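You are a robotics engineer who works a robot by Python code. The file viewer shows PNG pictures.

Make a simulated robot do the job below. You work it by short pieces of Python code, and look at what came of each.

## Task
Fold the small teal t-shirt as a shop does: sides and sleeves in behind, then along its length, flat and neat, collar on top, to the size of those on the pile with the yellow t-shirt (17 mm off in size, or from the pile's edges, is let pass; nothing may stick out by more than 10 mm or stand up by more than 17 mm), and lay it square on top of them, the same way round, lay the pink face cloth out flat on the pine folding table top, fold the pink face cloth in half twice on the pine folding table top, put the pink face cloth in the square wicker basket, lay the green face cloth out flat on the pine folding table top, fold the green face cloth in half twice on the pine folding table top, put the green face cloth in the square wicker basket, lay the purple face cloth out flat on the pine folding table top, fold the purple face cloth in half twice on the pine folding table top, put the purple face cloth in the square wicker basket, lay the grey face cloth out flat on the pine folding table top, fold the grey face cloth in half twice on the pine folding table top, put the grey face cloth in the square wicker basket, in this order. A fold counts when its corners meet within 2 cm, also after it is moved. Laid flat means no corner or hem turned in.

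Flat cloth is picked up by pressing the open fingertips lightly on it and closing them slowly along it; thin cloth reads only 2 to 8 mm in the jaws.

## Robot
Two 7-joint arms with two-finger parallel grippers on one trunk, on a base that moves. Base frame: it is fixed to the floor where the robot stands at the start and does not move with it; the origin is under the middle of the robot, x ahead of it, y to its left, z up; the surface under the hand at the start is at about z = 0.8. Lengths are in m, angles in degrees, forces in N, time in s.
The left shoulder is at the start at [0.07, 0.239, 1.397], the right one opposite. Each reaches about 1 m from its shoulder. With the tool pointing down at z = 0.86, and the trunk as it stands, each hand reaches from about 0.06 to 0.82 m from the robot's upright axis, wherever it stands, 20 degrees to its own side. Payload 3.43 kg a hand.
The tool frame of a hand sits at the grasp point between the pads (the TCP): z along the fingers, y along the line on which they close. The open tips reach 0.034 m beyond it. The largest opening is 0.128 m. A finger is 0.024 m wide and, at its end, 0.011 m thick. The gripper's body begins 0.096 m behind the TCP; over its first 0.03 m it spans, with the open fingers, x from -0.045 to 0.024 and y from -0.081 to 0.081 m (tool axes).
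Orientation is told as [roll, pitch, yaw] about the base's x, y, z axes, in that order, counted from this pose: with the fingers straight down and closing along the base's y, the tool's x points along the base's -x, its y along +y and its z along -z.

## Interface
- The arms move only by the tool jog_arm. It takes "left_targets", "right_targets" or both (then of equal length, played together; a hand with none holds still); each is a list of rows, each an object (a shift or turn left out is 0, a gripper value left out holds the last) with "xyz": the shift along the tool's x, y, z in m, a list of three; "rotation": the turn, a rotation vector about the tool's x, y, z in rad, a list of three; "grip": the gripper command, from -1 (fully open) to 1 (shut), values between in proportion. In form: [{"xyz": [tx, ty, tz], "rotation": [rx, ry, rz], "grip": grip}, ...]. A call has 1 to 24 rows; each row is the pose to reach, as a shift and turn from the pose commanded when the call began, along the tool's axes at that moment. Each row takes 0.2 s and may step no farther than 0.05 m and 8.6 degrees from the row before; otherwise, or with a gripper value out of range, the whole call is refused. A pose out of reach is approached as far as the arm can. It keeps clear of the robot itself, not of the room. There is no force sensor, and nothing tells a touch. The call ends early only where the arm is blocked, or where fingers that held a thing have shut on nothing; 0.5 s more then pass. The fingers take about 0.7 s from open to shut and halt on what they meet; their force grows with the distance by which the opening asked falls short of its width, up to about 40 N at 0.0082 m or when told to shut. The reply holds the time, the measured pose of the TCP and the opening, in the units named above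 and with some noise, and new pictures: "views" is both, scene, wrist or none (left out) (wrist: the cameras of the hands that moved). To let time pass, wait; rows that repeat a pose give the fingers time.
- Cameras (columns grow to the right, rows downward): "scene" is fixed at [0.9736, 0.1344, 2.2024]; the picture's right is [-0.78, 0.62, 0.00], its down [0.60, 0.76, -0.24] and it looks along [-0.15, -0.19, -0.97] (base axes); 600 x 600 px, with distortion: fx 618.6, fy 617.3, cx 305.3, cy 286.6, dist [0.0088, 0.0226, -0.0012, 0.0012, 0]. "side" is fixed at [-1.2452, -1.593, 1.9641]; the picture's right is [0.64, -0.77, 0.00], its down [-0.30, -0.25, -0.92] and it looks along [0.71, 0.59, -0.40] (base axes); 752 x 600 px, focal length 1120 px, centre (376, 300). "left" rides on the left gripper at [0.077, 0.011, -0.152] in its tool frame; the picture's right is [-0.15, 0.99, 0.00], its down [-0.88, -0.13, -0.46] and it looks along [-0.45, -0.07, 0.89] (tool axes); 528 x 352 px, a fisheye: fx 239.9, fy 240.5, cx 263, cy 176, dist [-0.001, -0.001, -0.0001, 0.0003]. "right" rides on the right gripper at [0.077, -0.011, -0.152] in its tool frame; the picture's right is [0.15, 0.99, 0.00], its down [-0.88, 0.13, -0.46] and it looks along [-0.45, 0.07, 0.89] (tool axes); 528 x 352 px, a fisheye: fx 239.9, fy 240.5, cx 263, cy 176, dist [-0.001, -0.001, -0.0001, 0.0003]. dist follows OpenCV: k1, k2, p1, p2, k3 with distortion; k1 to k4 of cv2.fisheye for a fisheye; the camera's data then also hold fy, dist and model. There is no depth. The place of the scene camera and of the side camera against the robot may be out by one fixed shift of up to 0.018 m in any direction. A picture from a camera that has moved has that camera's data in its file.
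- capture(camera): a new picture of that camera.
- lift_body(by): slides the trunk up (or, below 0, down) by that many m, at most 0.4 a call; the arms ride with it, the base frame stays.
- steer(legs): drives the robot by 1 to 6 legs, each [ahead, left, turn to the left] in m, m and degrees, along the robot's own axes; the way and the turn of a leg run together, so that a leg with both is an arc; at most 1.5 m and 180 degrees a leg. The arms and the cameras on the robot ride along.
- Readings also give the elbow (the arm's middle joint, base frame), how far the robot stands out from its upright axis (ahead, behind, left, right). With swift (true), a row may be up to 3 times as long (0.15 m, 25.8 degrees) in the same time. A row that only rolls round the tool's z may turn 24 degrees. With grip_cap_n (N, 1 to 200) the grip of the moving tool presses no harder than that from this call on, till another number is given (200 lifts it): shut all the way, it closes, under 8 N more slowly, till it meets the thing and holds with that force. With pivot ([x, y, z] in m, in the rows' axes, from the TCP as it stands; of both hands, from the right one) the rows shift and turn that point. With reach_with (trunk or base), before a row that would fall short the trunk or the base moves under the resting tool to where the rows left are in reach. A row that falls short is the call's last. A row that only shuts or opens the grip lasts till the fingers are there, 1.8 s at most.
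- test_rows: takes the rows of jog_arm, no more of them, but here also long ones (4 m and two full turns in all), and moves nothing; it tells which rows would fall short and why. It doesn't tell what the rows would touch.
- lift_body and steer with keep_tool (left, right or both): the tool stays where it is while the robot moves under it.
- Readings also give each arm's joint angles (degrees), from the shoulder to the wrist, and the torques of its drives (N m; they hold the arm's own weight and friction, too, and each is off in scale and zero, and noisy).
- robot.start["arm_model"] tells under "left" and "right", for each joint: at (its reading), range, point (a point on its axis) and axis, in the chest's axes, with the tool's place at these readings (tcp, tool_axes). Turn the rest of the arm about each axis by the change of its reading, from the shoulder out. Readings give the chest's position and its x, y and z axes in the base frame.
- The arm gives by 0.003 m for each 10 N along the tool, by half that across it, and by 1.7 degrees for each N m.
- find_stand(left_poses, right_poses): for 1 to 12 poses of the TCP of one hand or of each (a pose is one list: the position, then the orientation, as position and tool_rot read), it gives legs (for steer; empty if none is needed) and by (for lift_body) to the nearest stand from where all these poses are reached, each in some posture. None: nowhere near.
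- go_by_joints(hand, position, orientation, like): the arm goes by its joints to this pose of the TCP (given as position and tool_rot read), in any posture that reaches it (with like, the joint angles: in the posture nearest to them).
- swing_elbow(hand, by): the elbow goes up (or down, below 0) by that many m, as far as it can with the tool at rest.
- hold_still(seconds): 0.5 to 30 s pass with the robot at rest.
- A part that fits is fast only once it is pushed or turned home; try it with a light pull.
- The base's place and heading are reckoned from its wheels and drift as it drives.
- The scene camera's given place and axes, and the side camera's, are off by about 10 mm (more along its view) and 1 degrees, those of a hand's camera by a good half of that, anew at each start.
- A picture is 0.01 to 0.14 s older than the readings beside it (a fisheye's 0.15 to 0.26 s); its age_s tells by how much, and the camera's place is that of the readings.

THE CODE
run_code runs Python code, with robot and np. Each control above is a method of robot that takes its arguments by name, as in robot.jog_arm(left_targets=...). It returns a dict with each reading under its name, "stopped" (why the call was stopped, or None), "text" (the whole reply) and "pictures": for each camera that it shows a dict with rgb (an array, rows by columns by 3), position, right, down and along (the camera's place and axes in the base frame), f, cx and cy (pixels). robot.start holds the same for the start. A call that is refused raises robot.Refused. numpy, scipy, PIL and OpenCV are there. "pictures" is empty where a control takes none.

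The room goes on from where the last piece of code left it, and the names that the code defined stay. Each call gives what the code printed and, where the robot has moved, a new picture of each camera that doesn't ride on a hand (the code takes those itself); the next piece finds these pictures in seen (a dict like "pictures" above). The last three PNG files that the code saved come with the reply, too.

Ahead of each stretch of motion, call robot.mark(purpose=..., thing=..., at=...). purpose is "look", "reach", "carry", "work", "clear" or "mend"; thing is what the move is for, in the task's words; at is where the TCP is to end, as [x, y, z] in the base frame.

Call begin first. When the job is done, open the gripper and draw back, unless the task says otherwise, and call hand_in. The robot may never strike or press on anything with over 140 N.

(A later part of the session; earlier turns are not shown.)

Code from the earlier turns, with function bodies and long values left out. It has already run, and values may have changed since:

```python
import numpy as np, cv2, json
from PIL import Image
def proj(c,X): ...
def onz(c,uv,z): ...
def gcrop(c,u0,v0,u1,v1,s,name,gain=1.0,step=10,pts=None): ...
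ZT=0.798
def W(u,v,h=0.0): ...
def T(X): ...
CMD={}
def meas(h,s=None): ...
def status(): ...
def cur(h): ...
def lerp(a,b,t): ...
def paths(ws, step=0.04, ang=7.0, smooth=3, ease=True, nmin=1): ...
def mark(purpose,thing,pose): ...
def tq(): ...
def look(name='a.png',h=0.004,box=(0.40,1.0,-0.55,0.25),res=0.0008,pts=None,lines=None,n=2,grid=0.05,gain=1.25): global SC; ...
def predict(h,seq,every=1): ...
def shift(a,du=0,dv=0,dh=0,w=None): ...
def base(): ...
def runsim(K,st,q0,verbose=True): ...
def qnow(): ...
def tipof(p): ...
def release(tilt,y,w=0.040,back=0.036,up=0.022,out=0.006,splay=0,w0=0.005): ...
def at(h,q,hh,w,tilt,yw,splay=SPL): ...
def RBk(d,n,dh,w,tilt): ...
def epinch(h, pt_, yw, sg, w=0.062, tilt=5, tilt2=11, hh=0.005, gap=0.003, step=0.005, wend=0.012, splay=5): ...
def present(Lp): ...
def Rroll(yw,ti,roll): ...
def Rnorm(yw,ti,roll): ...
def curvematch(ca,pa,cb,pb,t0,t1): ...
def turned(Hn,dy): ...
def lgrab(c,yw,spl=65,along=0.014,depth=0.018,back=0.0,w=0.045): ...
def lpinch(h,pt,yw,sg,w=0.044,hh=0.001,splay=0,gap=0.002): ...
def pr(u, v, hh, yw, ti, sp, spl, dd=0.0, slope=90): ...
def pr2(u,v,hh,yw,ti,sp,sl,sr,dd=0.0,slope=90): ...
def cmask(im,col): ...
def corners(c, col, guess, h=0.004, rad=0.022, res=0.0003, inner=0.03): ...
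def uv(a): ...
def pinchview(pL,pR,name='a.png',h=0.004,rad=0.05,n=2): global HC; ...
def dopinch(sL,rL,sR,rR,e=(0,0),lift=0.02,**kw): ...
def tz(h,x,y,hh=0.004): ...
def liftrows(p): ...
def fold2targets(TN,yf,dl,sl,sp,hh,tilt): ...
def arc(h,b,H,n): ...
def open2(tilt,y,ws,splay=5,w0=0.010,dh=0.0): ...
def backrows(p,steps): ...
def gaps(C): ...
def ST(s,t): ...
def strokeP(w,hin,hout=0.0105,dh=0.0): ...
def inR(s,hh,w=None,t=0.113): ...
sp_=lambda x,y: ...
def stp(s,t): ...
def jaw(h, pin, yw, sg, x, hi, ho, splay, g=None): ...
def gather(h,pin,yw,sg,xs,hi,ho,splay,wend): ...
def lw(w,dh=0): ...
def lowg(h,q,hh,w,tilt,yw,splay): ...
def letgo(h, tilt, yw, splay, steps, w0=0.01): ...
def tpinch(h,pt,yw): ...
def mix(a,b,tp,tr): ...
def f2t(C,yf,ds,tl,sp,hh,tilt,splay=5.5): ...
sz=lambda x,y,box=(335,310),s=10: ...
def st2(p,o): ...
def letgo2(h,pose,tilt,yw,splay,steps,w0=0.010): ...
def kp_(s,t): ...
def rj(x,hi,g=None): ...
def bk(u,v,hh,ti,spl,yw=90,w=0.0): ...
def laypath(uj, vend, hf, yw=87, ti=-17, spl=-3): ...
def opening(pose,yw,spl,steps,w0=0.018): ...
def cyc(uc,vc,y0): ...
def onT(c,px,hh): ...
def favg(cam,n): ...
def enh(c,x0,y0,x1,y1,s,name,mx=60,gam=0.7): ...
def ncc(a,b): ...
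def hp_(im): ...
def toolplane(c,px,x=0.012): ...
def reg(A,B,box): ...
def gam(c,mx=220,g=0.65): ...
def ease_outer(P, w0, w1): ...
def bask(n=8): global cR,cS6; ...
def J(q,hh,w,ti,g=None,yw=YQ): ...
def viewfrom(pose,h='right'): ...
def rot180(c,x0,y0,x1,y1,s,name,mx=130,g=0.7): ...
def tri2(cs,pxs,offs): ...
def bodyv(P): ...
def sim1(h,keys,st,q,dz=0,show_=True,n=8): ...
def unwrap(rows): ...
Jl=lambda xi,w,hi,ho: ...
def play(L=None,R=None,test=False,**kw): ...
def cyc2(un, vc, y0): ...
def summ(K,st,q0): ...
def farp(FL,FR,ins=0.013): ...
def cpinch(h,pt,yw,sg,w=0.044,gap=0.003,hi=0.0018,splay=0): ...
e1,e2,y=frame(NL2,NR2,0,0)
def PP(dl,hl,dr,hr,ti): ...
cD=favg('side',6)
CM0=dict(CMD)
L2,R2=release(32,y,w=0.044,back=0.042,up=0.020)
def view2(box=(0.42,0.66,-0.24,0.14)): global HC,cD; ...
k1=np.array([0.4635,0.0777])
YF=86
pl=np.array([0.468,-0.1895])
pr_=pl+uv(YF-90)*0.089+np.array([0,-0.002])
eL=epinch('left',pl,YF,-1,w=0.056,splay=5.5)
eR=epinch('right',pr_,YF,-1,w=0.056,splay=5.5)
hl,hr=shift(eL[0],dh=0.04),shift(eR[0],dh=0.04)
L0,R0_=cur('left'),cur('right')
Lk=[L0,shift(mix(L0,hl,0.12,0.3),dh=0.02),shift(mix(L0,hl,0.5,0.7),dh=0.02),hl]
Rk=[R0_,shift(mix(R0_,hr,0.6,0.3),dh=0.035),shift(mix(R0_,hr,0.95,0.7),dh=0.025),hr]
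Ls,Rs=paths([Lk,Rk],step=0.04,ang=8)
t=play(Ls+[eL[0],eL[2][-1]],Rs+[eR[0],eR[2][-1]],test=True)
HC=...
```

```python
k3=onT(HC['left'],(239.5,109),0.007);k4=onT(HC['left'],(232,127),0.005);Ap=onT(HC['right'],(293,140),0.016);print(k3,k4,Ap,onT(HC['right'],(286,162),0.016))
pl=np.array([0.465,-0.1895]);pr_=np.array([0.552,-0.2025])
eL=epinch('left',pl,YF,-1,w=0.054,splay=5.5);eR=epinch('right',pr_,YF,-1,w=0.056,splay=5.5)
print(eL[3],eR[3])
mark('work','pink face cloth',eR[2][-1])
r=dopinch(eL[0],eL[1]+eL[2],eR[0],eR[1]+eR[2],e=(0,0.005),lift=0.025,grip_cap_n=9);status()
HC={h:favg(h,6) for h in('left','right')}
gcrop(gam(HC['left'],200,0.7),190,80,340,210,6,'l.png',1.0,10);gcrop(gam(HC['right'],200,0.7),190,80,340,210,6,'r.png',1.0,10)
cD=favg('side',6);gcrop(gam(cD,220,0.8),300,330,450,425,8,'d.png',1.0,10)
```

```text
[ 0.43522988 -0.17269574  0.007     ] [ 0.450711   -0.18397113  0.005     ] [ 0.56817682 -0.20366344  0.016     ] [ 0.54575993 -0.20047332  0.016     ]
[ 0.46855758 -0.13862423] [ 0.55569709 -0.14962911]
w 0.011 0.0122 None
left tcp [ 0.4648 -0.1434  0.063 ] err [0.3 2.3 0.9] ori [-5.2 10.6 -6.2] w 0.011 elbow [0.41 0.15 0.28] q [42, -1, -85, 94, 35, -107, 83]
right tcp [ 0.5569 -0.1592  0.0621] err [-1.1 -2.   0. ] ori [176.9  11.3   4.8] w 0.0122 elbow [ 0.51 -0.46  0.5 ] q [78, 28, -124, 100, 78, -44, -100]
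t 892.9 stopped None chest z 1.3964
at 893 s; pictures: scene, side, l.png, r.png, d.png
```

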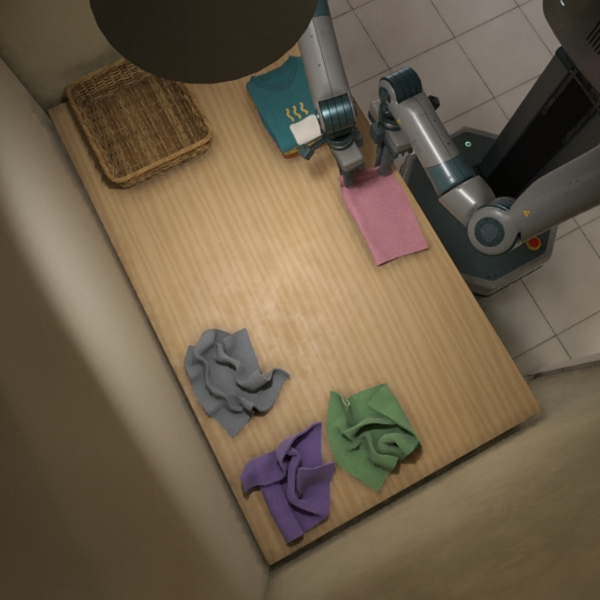

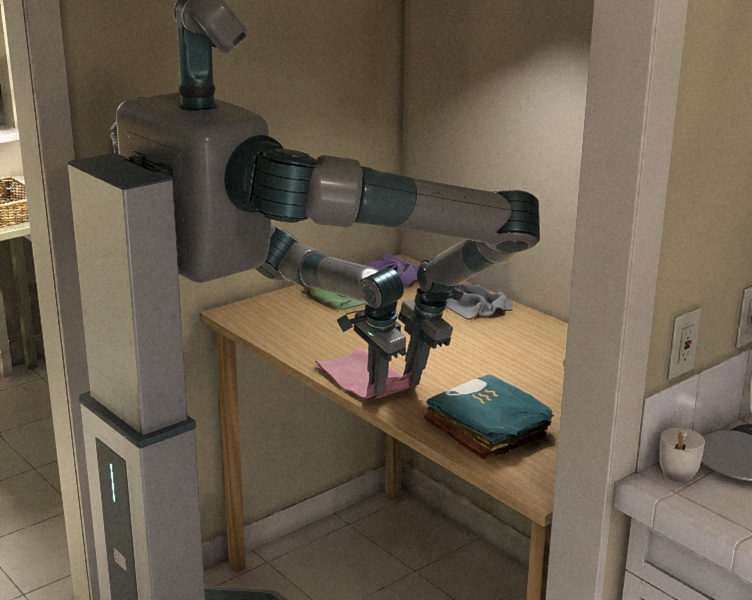

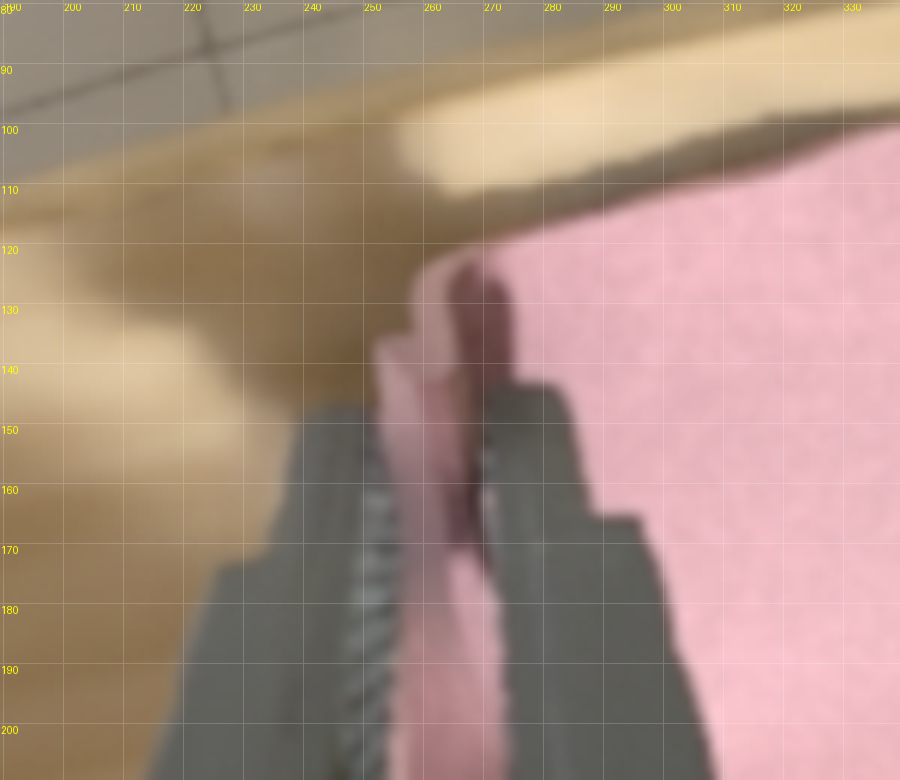

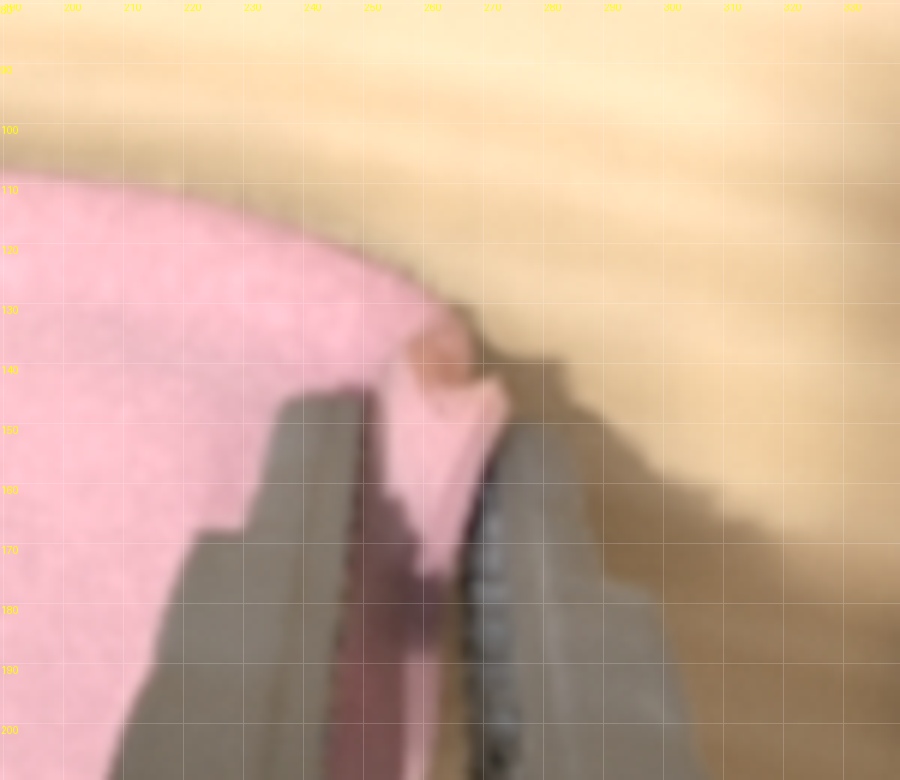

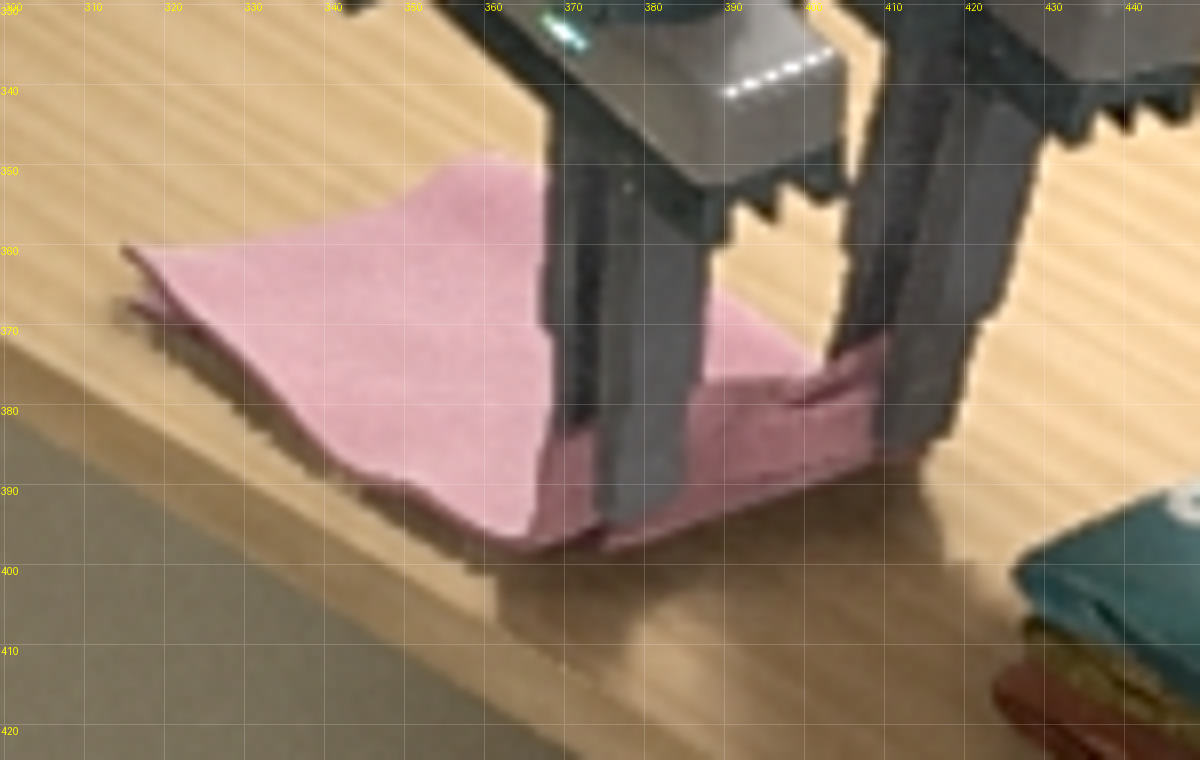

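```python
tL,tR=f2t(k1,YF+1,0.062,0.021,0.087,0.042,-16)
Ls=arc('left',tL,0.054,11);Rs=arc('right',tR,0.054,11)
Ls.insert(-1,lerp(Ls[-2],Ls[-1],0.62));Rs.insert(-1,lerp(Rs[-2],Rs[-1],0.62))
print([tipof(p).round(3).tolist() for p in Ls[::2]])
predict('left',Ls);predict('right',Rs)
t=play(Ls,Rs,test=True)
if 'every row' in t['text']:
    mark('work','pink face cloth',tL);r=play(Ls,Rs);status()
    HC={h:favg(h,6) for h in('left','right')}
    gcrop(gam(HC['left'],200,0.7),150,70,370,210,6,'l.png',1.0,10);gcrop(gam(HC['right'],200,0.7),160,70,380,210,6,'r.png',1.0,10)
    cD=favg('side',6);gcrop(gam(cD,220,0.8),290,320,420,410,9,'d.png',1.0,10)
```

```text
[[0.469, -0.125, 0.044], [0.472, -0.097, 0.071], [0.474, -0.069, 0.088], [0.476, -0.041, 0.085], [0.479, -0.013, 0.066], [0.481, 0.009, 0.047]]
left elbow v range 0.17 0.4 h min 0.28 end [0.33 0.4  0.3 ] q [33, 34, -70, 117, 43, -78, 69] res 0.0
right elbow v range -0.44 -0.19 h min 0.49 end [ 0.53 -0.19  0.49] q [77, -10, -124, 68, 93, -73, -96] res 0.0
test 12 rows: every row is in reach
left tcp [0.4784 0.0265 0.0746] err [-0.   2.3  0.1] ori [ -1.5 -16.3  -4.9] w 0.0087 elbow [0.34 0.41 0.3 ] q [35, 35, -73, 118, 43, -77, 71]
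right tcp [0.5703 0.0196 0.0739] err [-1.5  0.3 -0.6] ori [175.3 -15.6   6.4] w 0.0075 elbow [ 0.53 -0.2   0.48] q [76, -9, -122, 70, 91, -74, -94]
t 896.6 stopped None chest z 1.3971
at 897 s; pictures: scene, side, l.png, r.png, d.png
```

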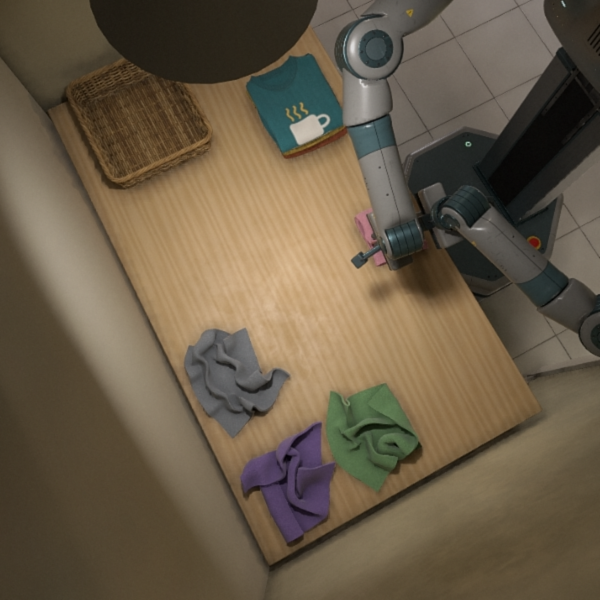

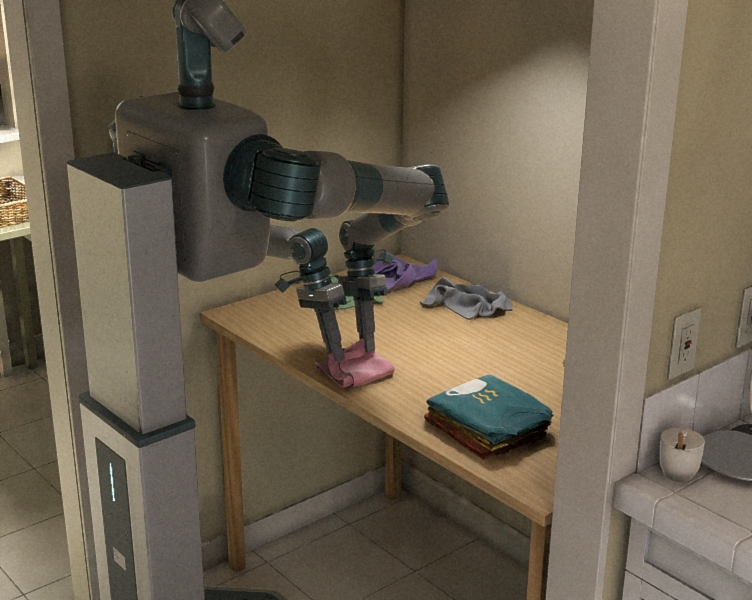

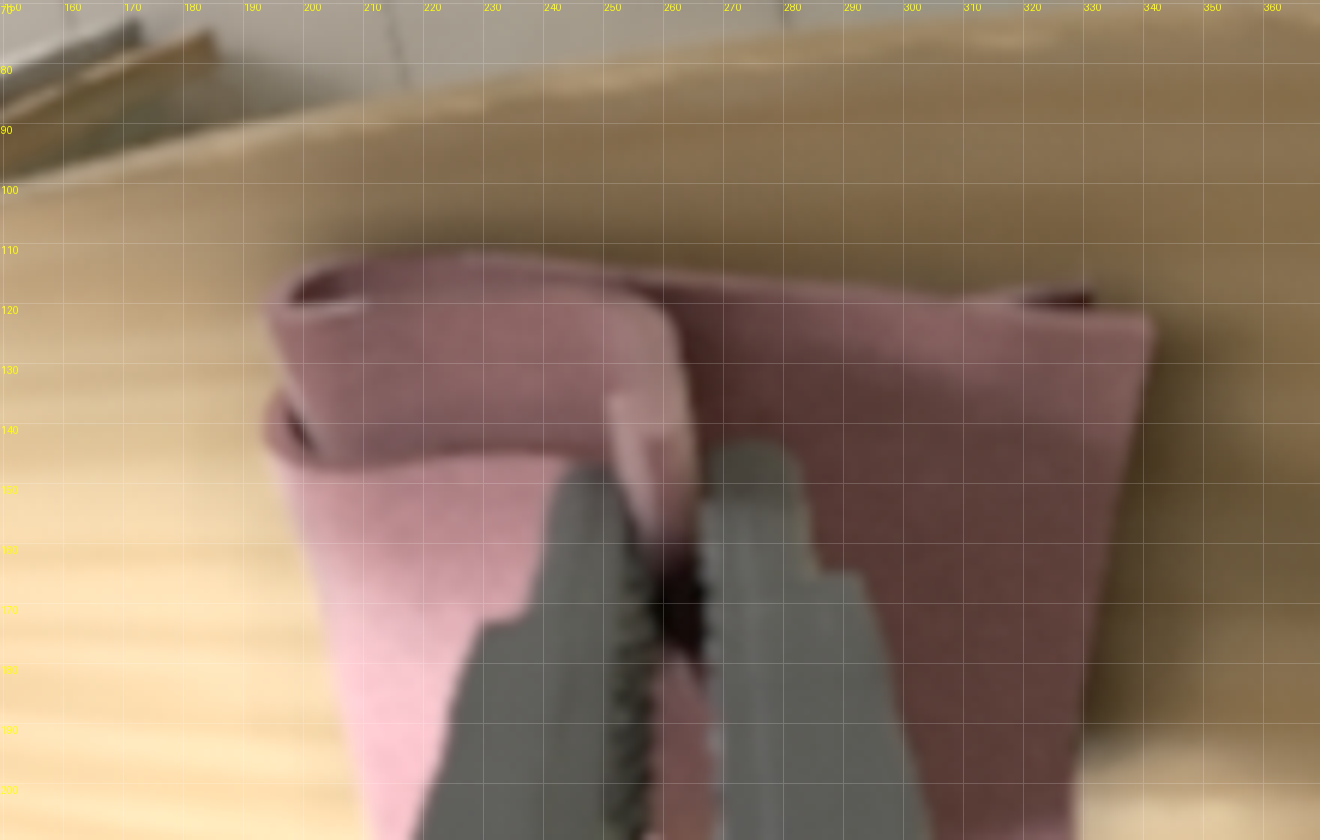

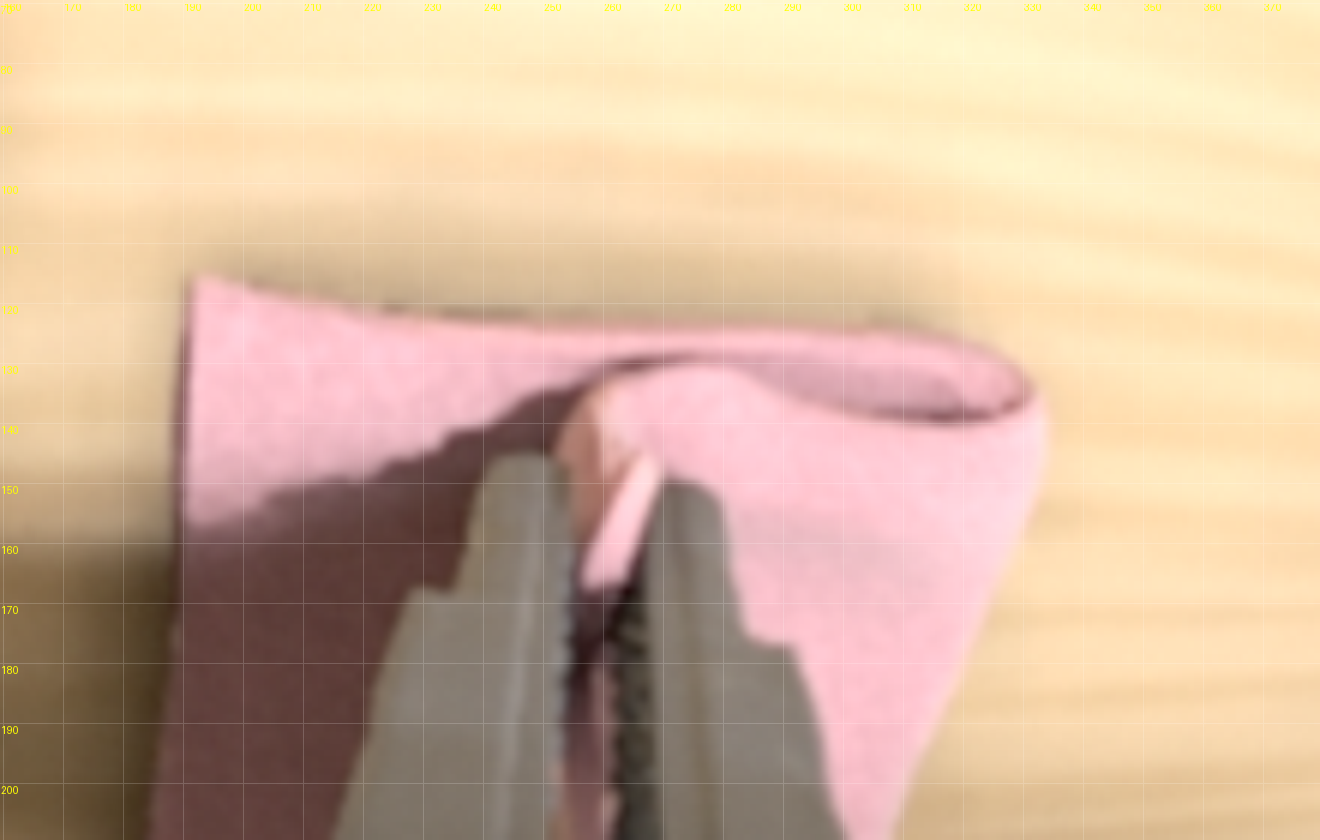

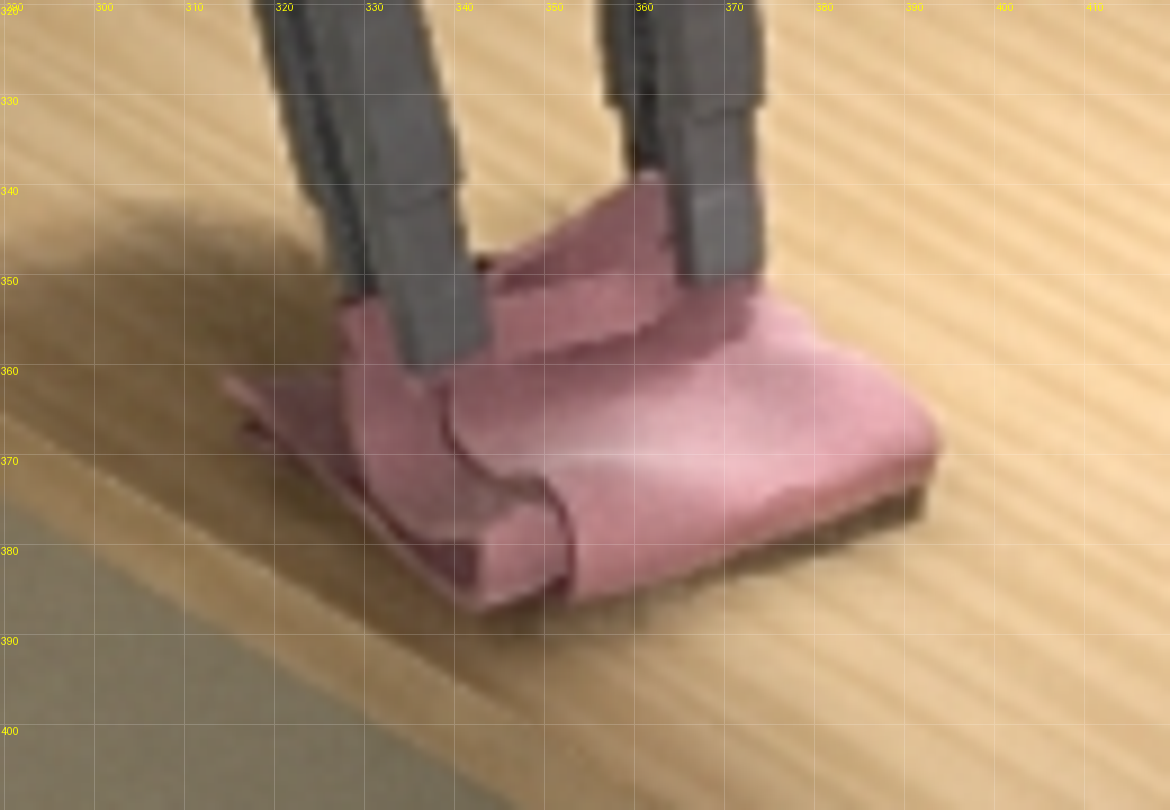

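```python
cl,cr=HC['left'],HC['right']
print('k1',onT(cl,(332,118),0.004).round(4),'k2',tri2([cl,cD],[(342,123),(314,361.5)],[(0,0)]*2))
print('outer apex',tri2([cl,cD],[(193.5,141),(353.3,380)],[(0,0)]*2),onT(cl,(193.5,141),0.016).round(4),'inner',onT(cl,(193.5,120),0.014).round(4))
print('far free',onT(cr,(191,115.5),0.014).round(4),'far apex',onT(cr,(333,140),0.018).round(4))
print(tipof(meas('left')).round(4),tipof(meas('right')).round(4))
# top layer's near edge, from the apex to the jaw, in the side picture, on the plane of the near edge
def onu(c,px,u0):
    a=T(onz(c,px,ZT)[0]);b=T(onz(c,px,ZT+0.1)[0]);return a+(b-a)*((u0-a[0])/(b[0]-a[0]))
for px in [(352.5,386),(353.3,380),(352,375.5),(349,373),(344,372),(340.5,369),(339,365),(338,361)]: print(px,onu(cD,px,0.466).round(4))
```

```text
k1 [0.4655 0.073  0.004 ] k2 (array([0.4656, 0.0815, 0.0165]), [0.0001, 0.0001])
outer apex (array([ 0.4695, -0.0592,  0.0225]), [0.0, 0.0]) [ 0.4723 -0.0642  0.016 ] inner [ 0.4506 -0.0573  0.014 ]
far free [0.5964 0.0596 0.014 ] far apex [ 0.574  -0.0733  0.018 ]
[0.4812 0.0169 0.0421] [0.5667 0.0104 0.0414]
(352.5, 386) [ 0.466  -0.0607  0.0092]
(353.3, 380) [ 0.466  -0.0637  0.0254]
(352, 375.5) [ 0.466  -0.0591  0.0349]
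(349, 373) [ 0.466  -0.0484  0.037 ]
(344, 372) [ 0.466  -0.0303  0.0325]
(340.5, 369) [ 0.466  -0.0176  0.0351]
(339, 365) [ 0.466  -0.0123  0.0431]
(338, 361) [ 0.466  -0.0088  0.0519]
at 897 s; pictures: none, as the robot has not moved
```

```python
k1=np.array([0.4655,0.073]);YS=85
aL=k1-uv(87)*0.040+uv(-3)*0.023;aR=np.array([0.5725,0.0195])
sL=at('left',aL,0.020,0,-18,YS,5.5);sR=at('right',aR,0.021,0,-18,YS,5.5)
L0,R0_=cur('left'),cur('right')
Ls=[shift(lerp(L0,sL,0.45),dh=0.003),shift(lerp(L0,sL,0.85),dh=0.002),sL];Rs=[shift(lerp(R0_,sR,0.45),dh=0.003),shift(lerp(R0_,sR,0.85),dh=0.002),sR]
mark('work','pink face cloth',sL);r=play(Ls,Rs)
cl=favg('left',6);print('k1',onT(cl,(332,118),0.004));gcrop(gam(cl,200,0.7),150,70,370,210,6,'l.png',1.0,10,pts=proj(cl,W(*k1,0.004)))
cD=favg('side',6);gcrop(gam(cD,220,0.8),290,320,420,410,9,'d.png',1.0,10);status()
```

```text
k1 [0.46326234 0.09054408 0.004     ]
left tcp [0.4833 0.0442 0.0533] err [-0.7  1.6  1.1] ori [ -3.4 -18.6  -4.2] w 0.009 elbow [0.33 0.43 0.31] q [34, 38, -72, 115, 46, -70, 65]
right tcp [0.5757 0.0297 0.0541] err [-1.   0.1  0.9] ori [173.  -17.4   7.5] w 0.0075 elbow [ 0.51 -0.18  0.45] q [72, -11, -120, 61, 89, -78, -97]
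t 897.7 stopped None chest z 1.3963
at 898 s; pictures: scene, side, l.png, d.png
```

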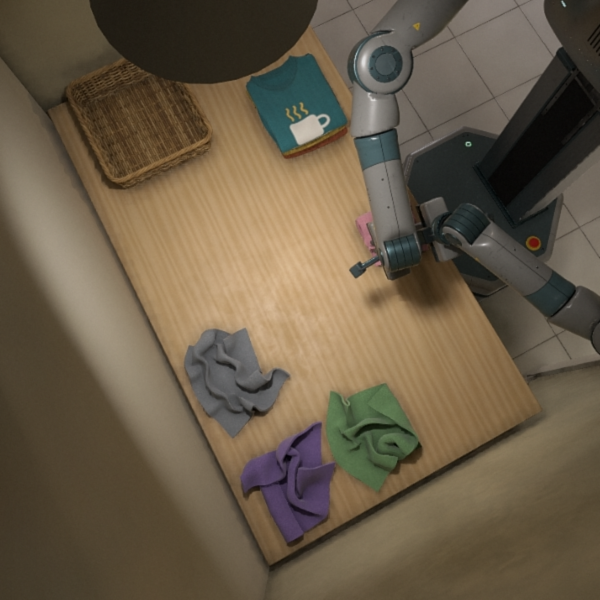

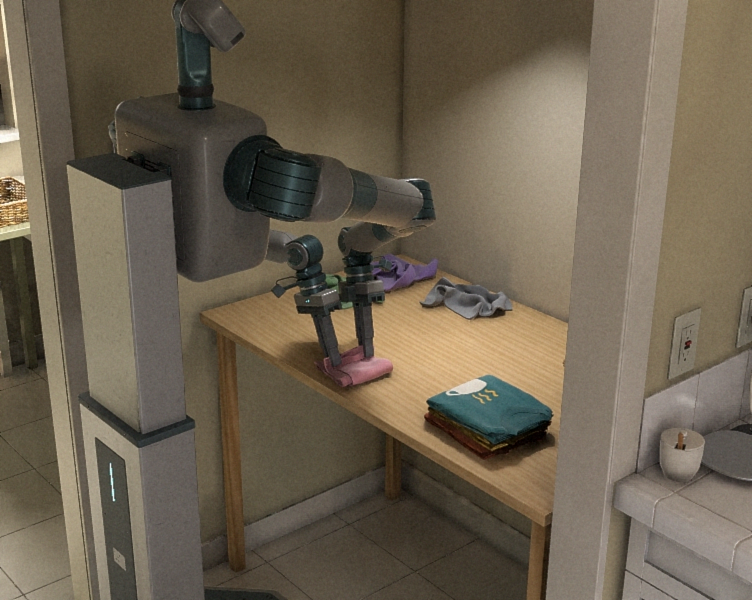

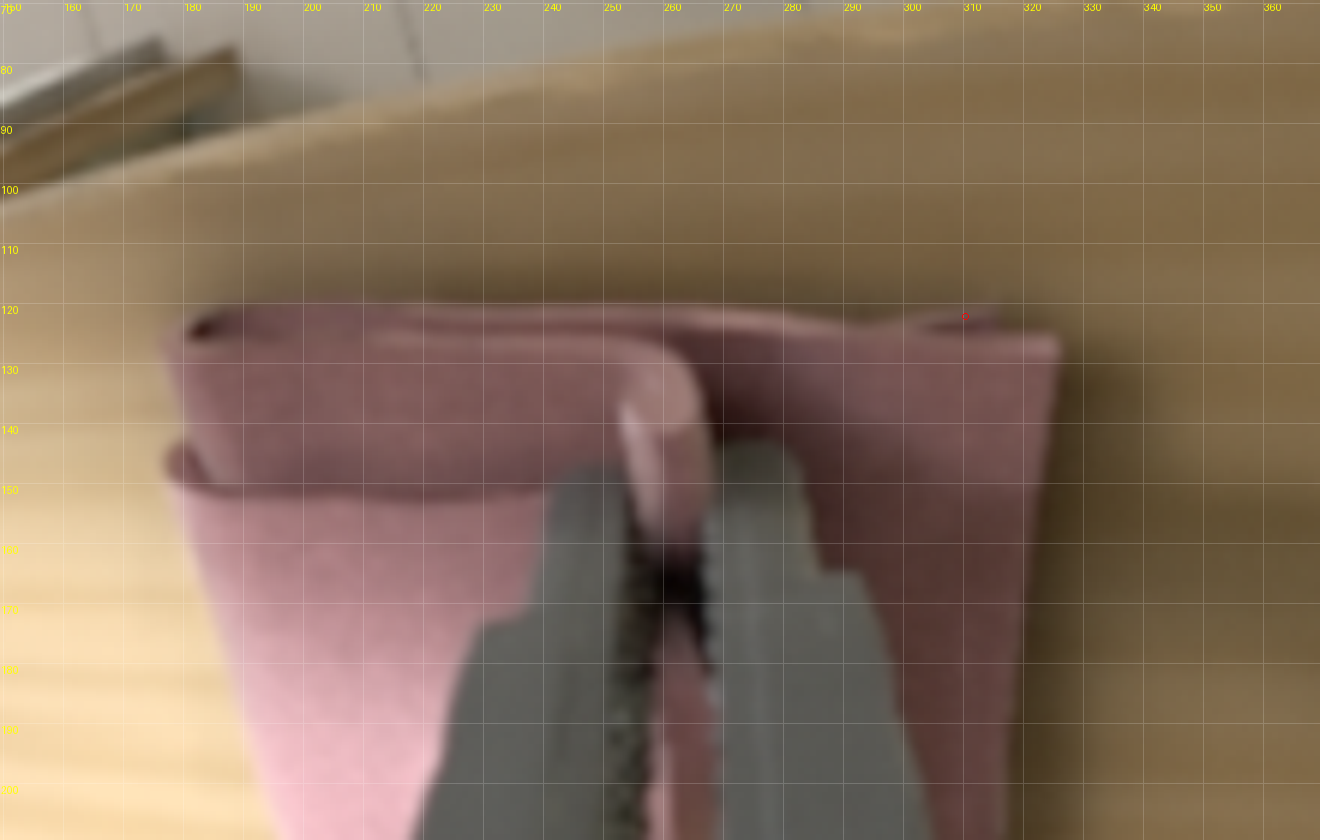

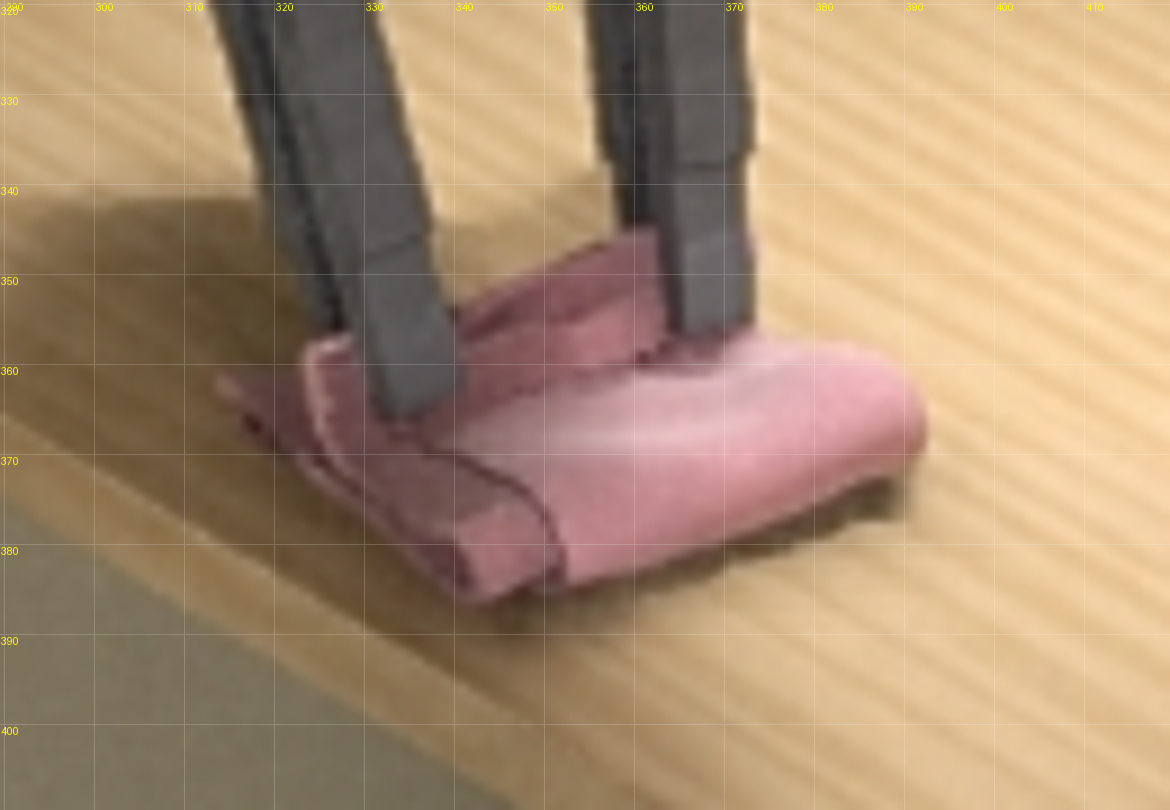

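```python
import inspect
status();view2()
```

```text
left tcp [0.4833 0.0442 0.0533] err [-0.7  1.6  1.1] ori [ -3.4 -18.6  -4.2] w 0.009 elbow [0.33 0.43 0.31] q [34, 38, -72, 115, 46, -70, 65]
right tcp [0.5757 0.0297 0.0541] err [-1.   0.1  0.9] ori [173.  -17.4   7.5] w 0.0075 elbow [ 0.51 -0.18  0.45] q [72, -11, -120, 61, 89, -78, -97]
t 897.7 stopped None chest z 1.3963
at 898 s; pictures: h.png, a.png, d.png
```

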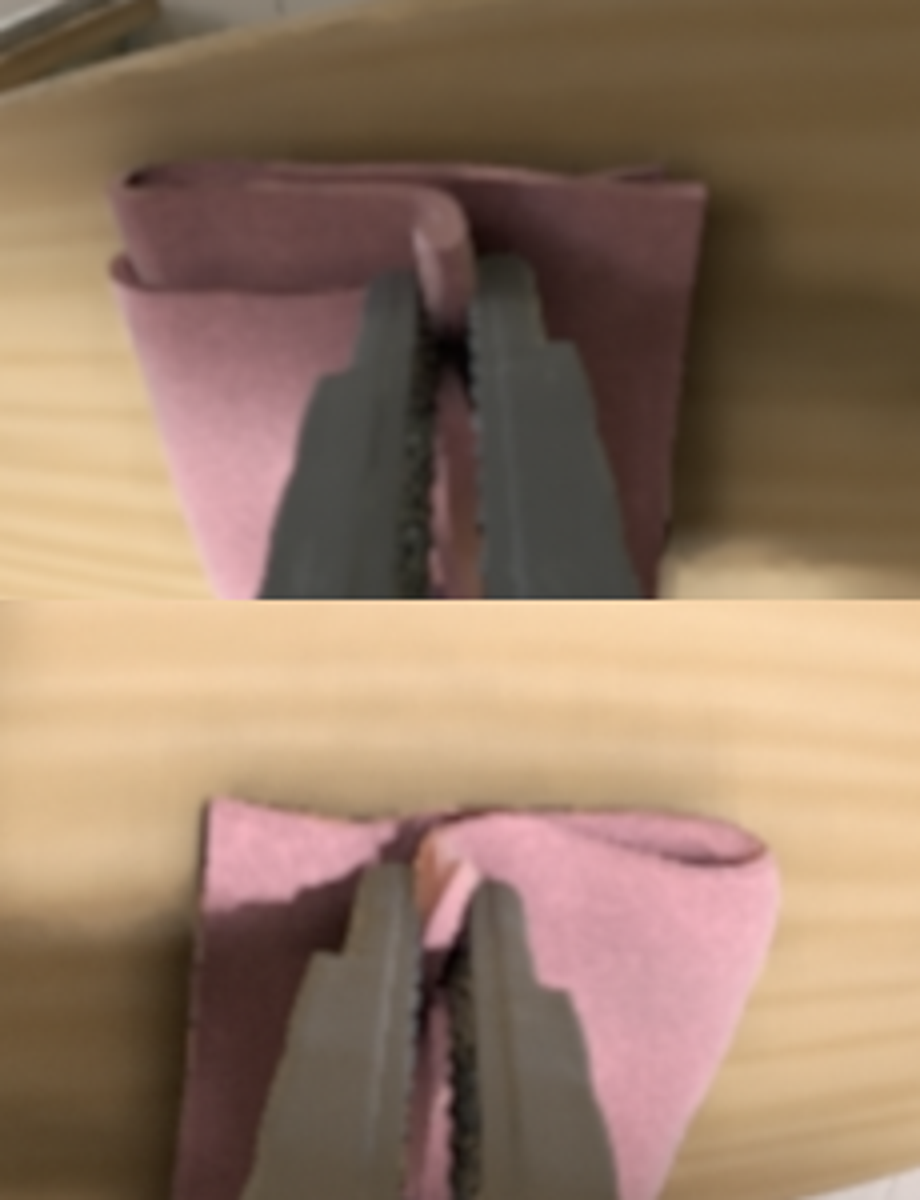

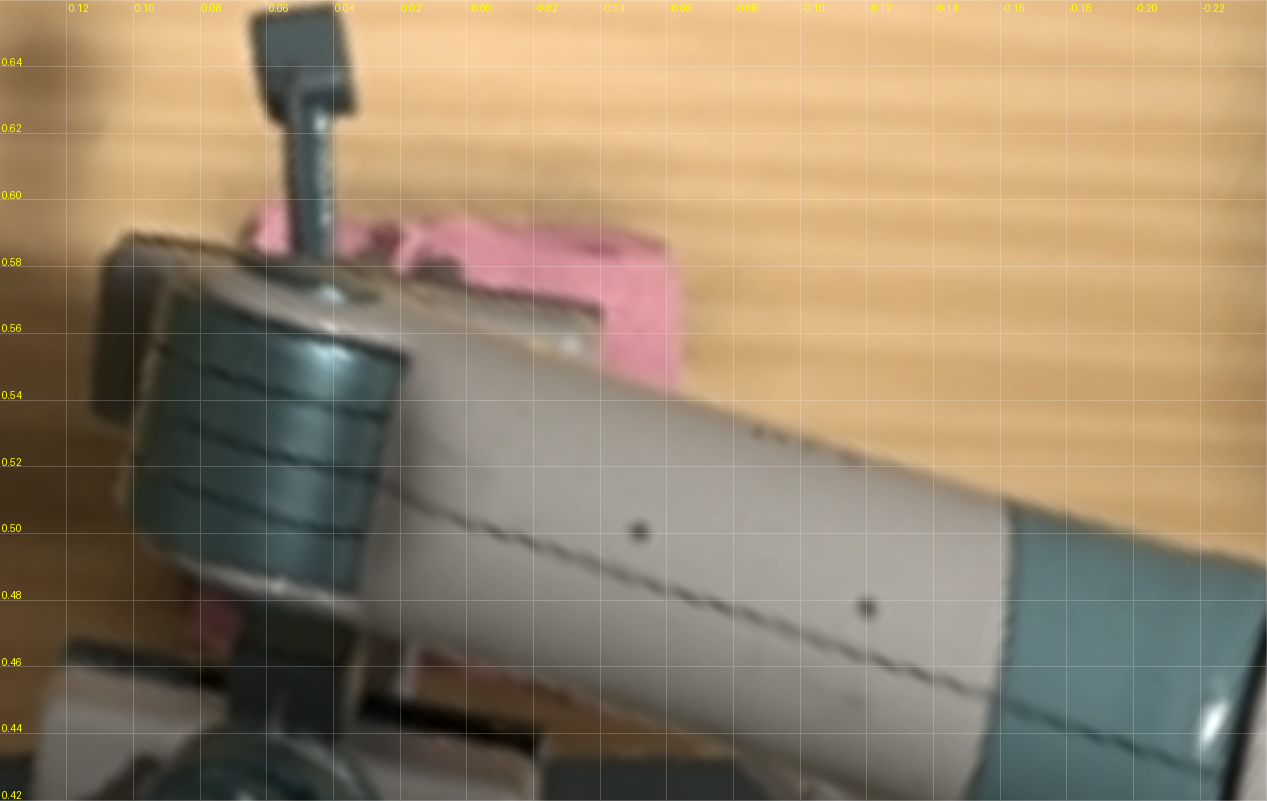

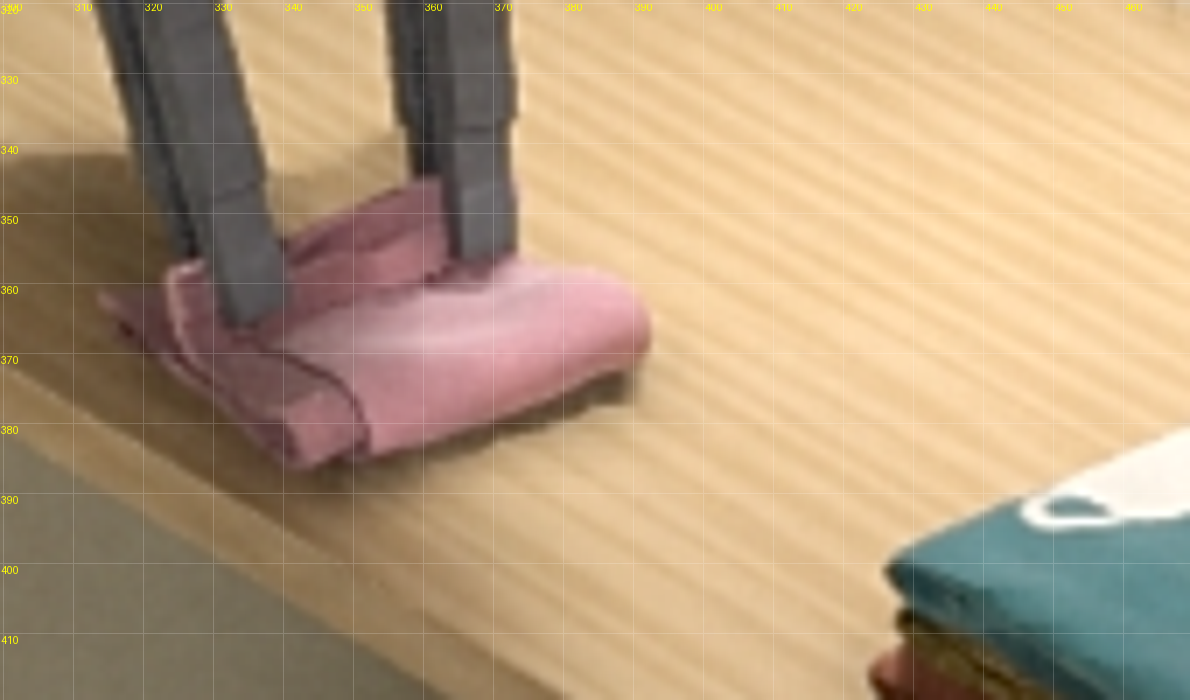

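```python
steps=[(0,0.0005,0.018,-18),(0.001,0.001,0.032,-18),(0.005,0.002,0.046,-17),(0.014,0.003,0.056,-15),(0.027,0.006,0.058,-12),(0.038,0.013,0.058,-9),(0.043,0.028,0.058,-6),(0.043,0.048,0.058,-4)]
RL=letgo2('left',cur('left'),-18,85,5.5,steps,w0=0.009);RR=letgo2('right',cur('right'),-18,85,5.5,steps,w0=0.0075)
for p in RL: print(tipof(p).round(4), T(p[0]+p[1]@np.array([0,p[2]/2,0.034])).round(4),T(p[0]+p[1]@np.array([0,-p[2]/2,0.034])).round(4))
predict('left',RL);predict('right',RR);play(RL,RR,test=True)
```

```text
[0.486  0.0276 0.0219] [0.4867 0.0361 0.0191] [0.4853 0.0191 0.0247]
[0.4855 0.022  0.0246] [0.4868 0.0371 0.0196] [0.4842 0.0068 0.0295]
[0.4853 0.0192 0.0273] [0.4872 0.0411 0.0206] [ 0.4833 -0.0027  0.0341]
[0.4856 0.0231 0.0289] [0.488  0.0501 0.0216] [ 0.4833 -0.0038  0.0361]
[0.4866 0.0348 0.0306] [0.4891 0.063  0.0246] [0.4842 0.0065 0.0367]
[0.4876 0.0454 0.0361] [0.4901 0.074  0.0316] [0.4851 0.0169 0.0407]
[0.488  0.0502 0.0496] [0.4905 0.079  0.0466] [0.4855 0.0215 0.0527]
[0.488  0.0501 0.0686] [0.4905 0.079  0.0666] [0.4855 0.0213 0.0707]
left elbow v range 0.4 0.42 h min 0.3 end [0.37 0.4  0.32] q [41, 33, -75, 120, 44, -91, 73] res 0.0002
right elbow v range -0.24 -0.18 h min 0.45 end [ 0.54 -0.24  0.49] q [77, -2, -114, 77, 87, -68, -93] res 0.0002
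test 8 rows: every row is in reach
at 898 s; pictures: scene, side
```

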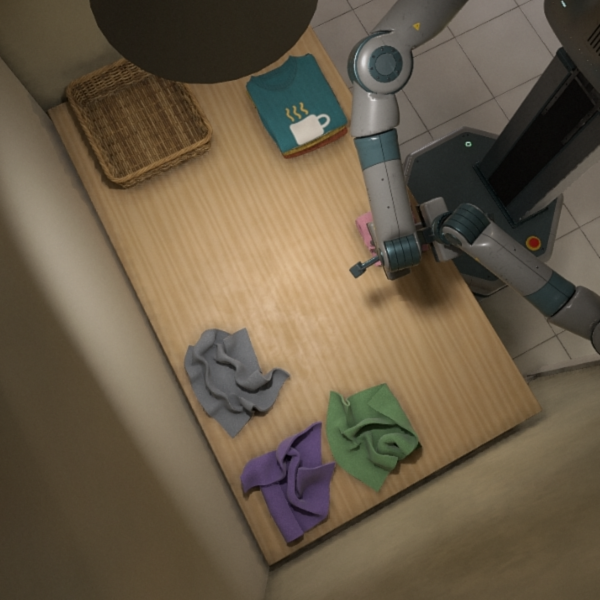

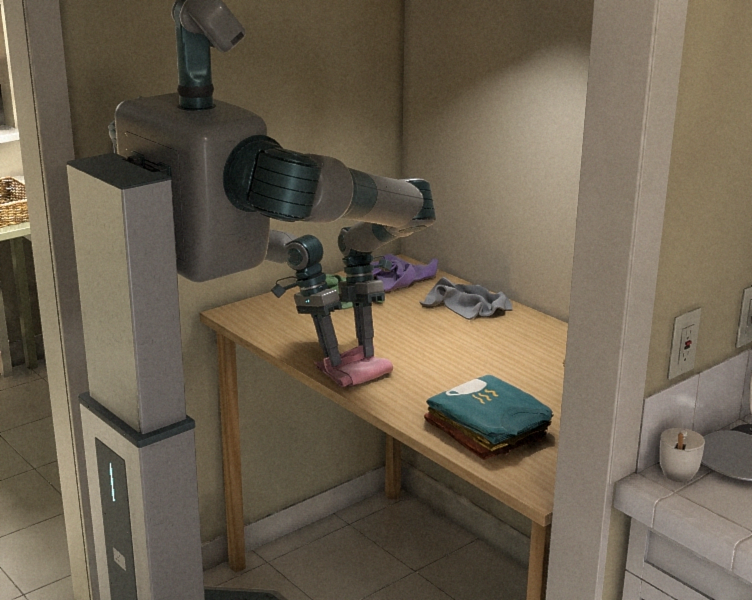

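```python
steps=[(0,0.0005,0.018,-18),(0.001,0.001,0.032,-18),(0.005,0.002,0.046,-17),(0.014,0.003,0.056,-16),(0.027,0.006,0.058,-14),(0.039,0.013,0.058,-12),(0.045,0.028,0.058,-10),(0.045,0.045,0.058,-9)]
RL=letgo2('left',cur('left'),-18,85,5.5,steps,w0=0.009);RR=letgo2('right',cur('right'),-18,85,5.5,steps,w0=0.0075)
mark('clear','pink face cloth',RL[-1]);r=play(RL,RR);status();view2()
```

```text
left tcp [0.4851 0.0601 0.1015] err [-0.3  2.2 -0.1] ori [-4.1 -9.6 -4.6] w 0.0589 elbow [0.35 0.42 0.32] q [39, 36, -73, 121, 46, -86, 71]
right tcp [0.5771 0.0435 0.1021] err [-0.9 -0.8 -0.7] ori [174.1  -8.6   6.3] w 0.0565 elbow [ 0.53 -0.22  0.48] q [76, -5, -114, 73, 88, -74, -93]
t 900.4 stopped None chest z 1.3962
at 900 s; pictures: scene, side, h.png, a.png, d.png
```

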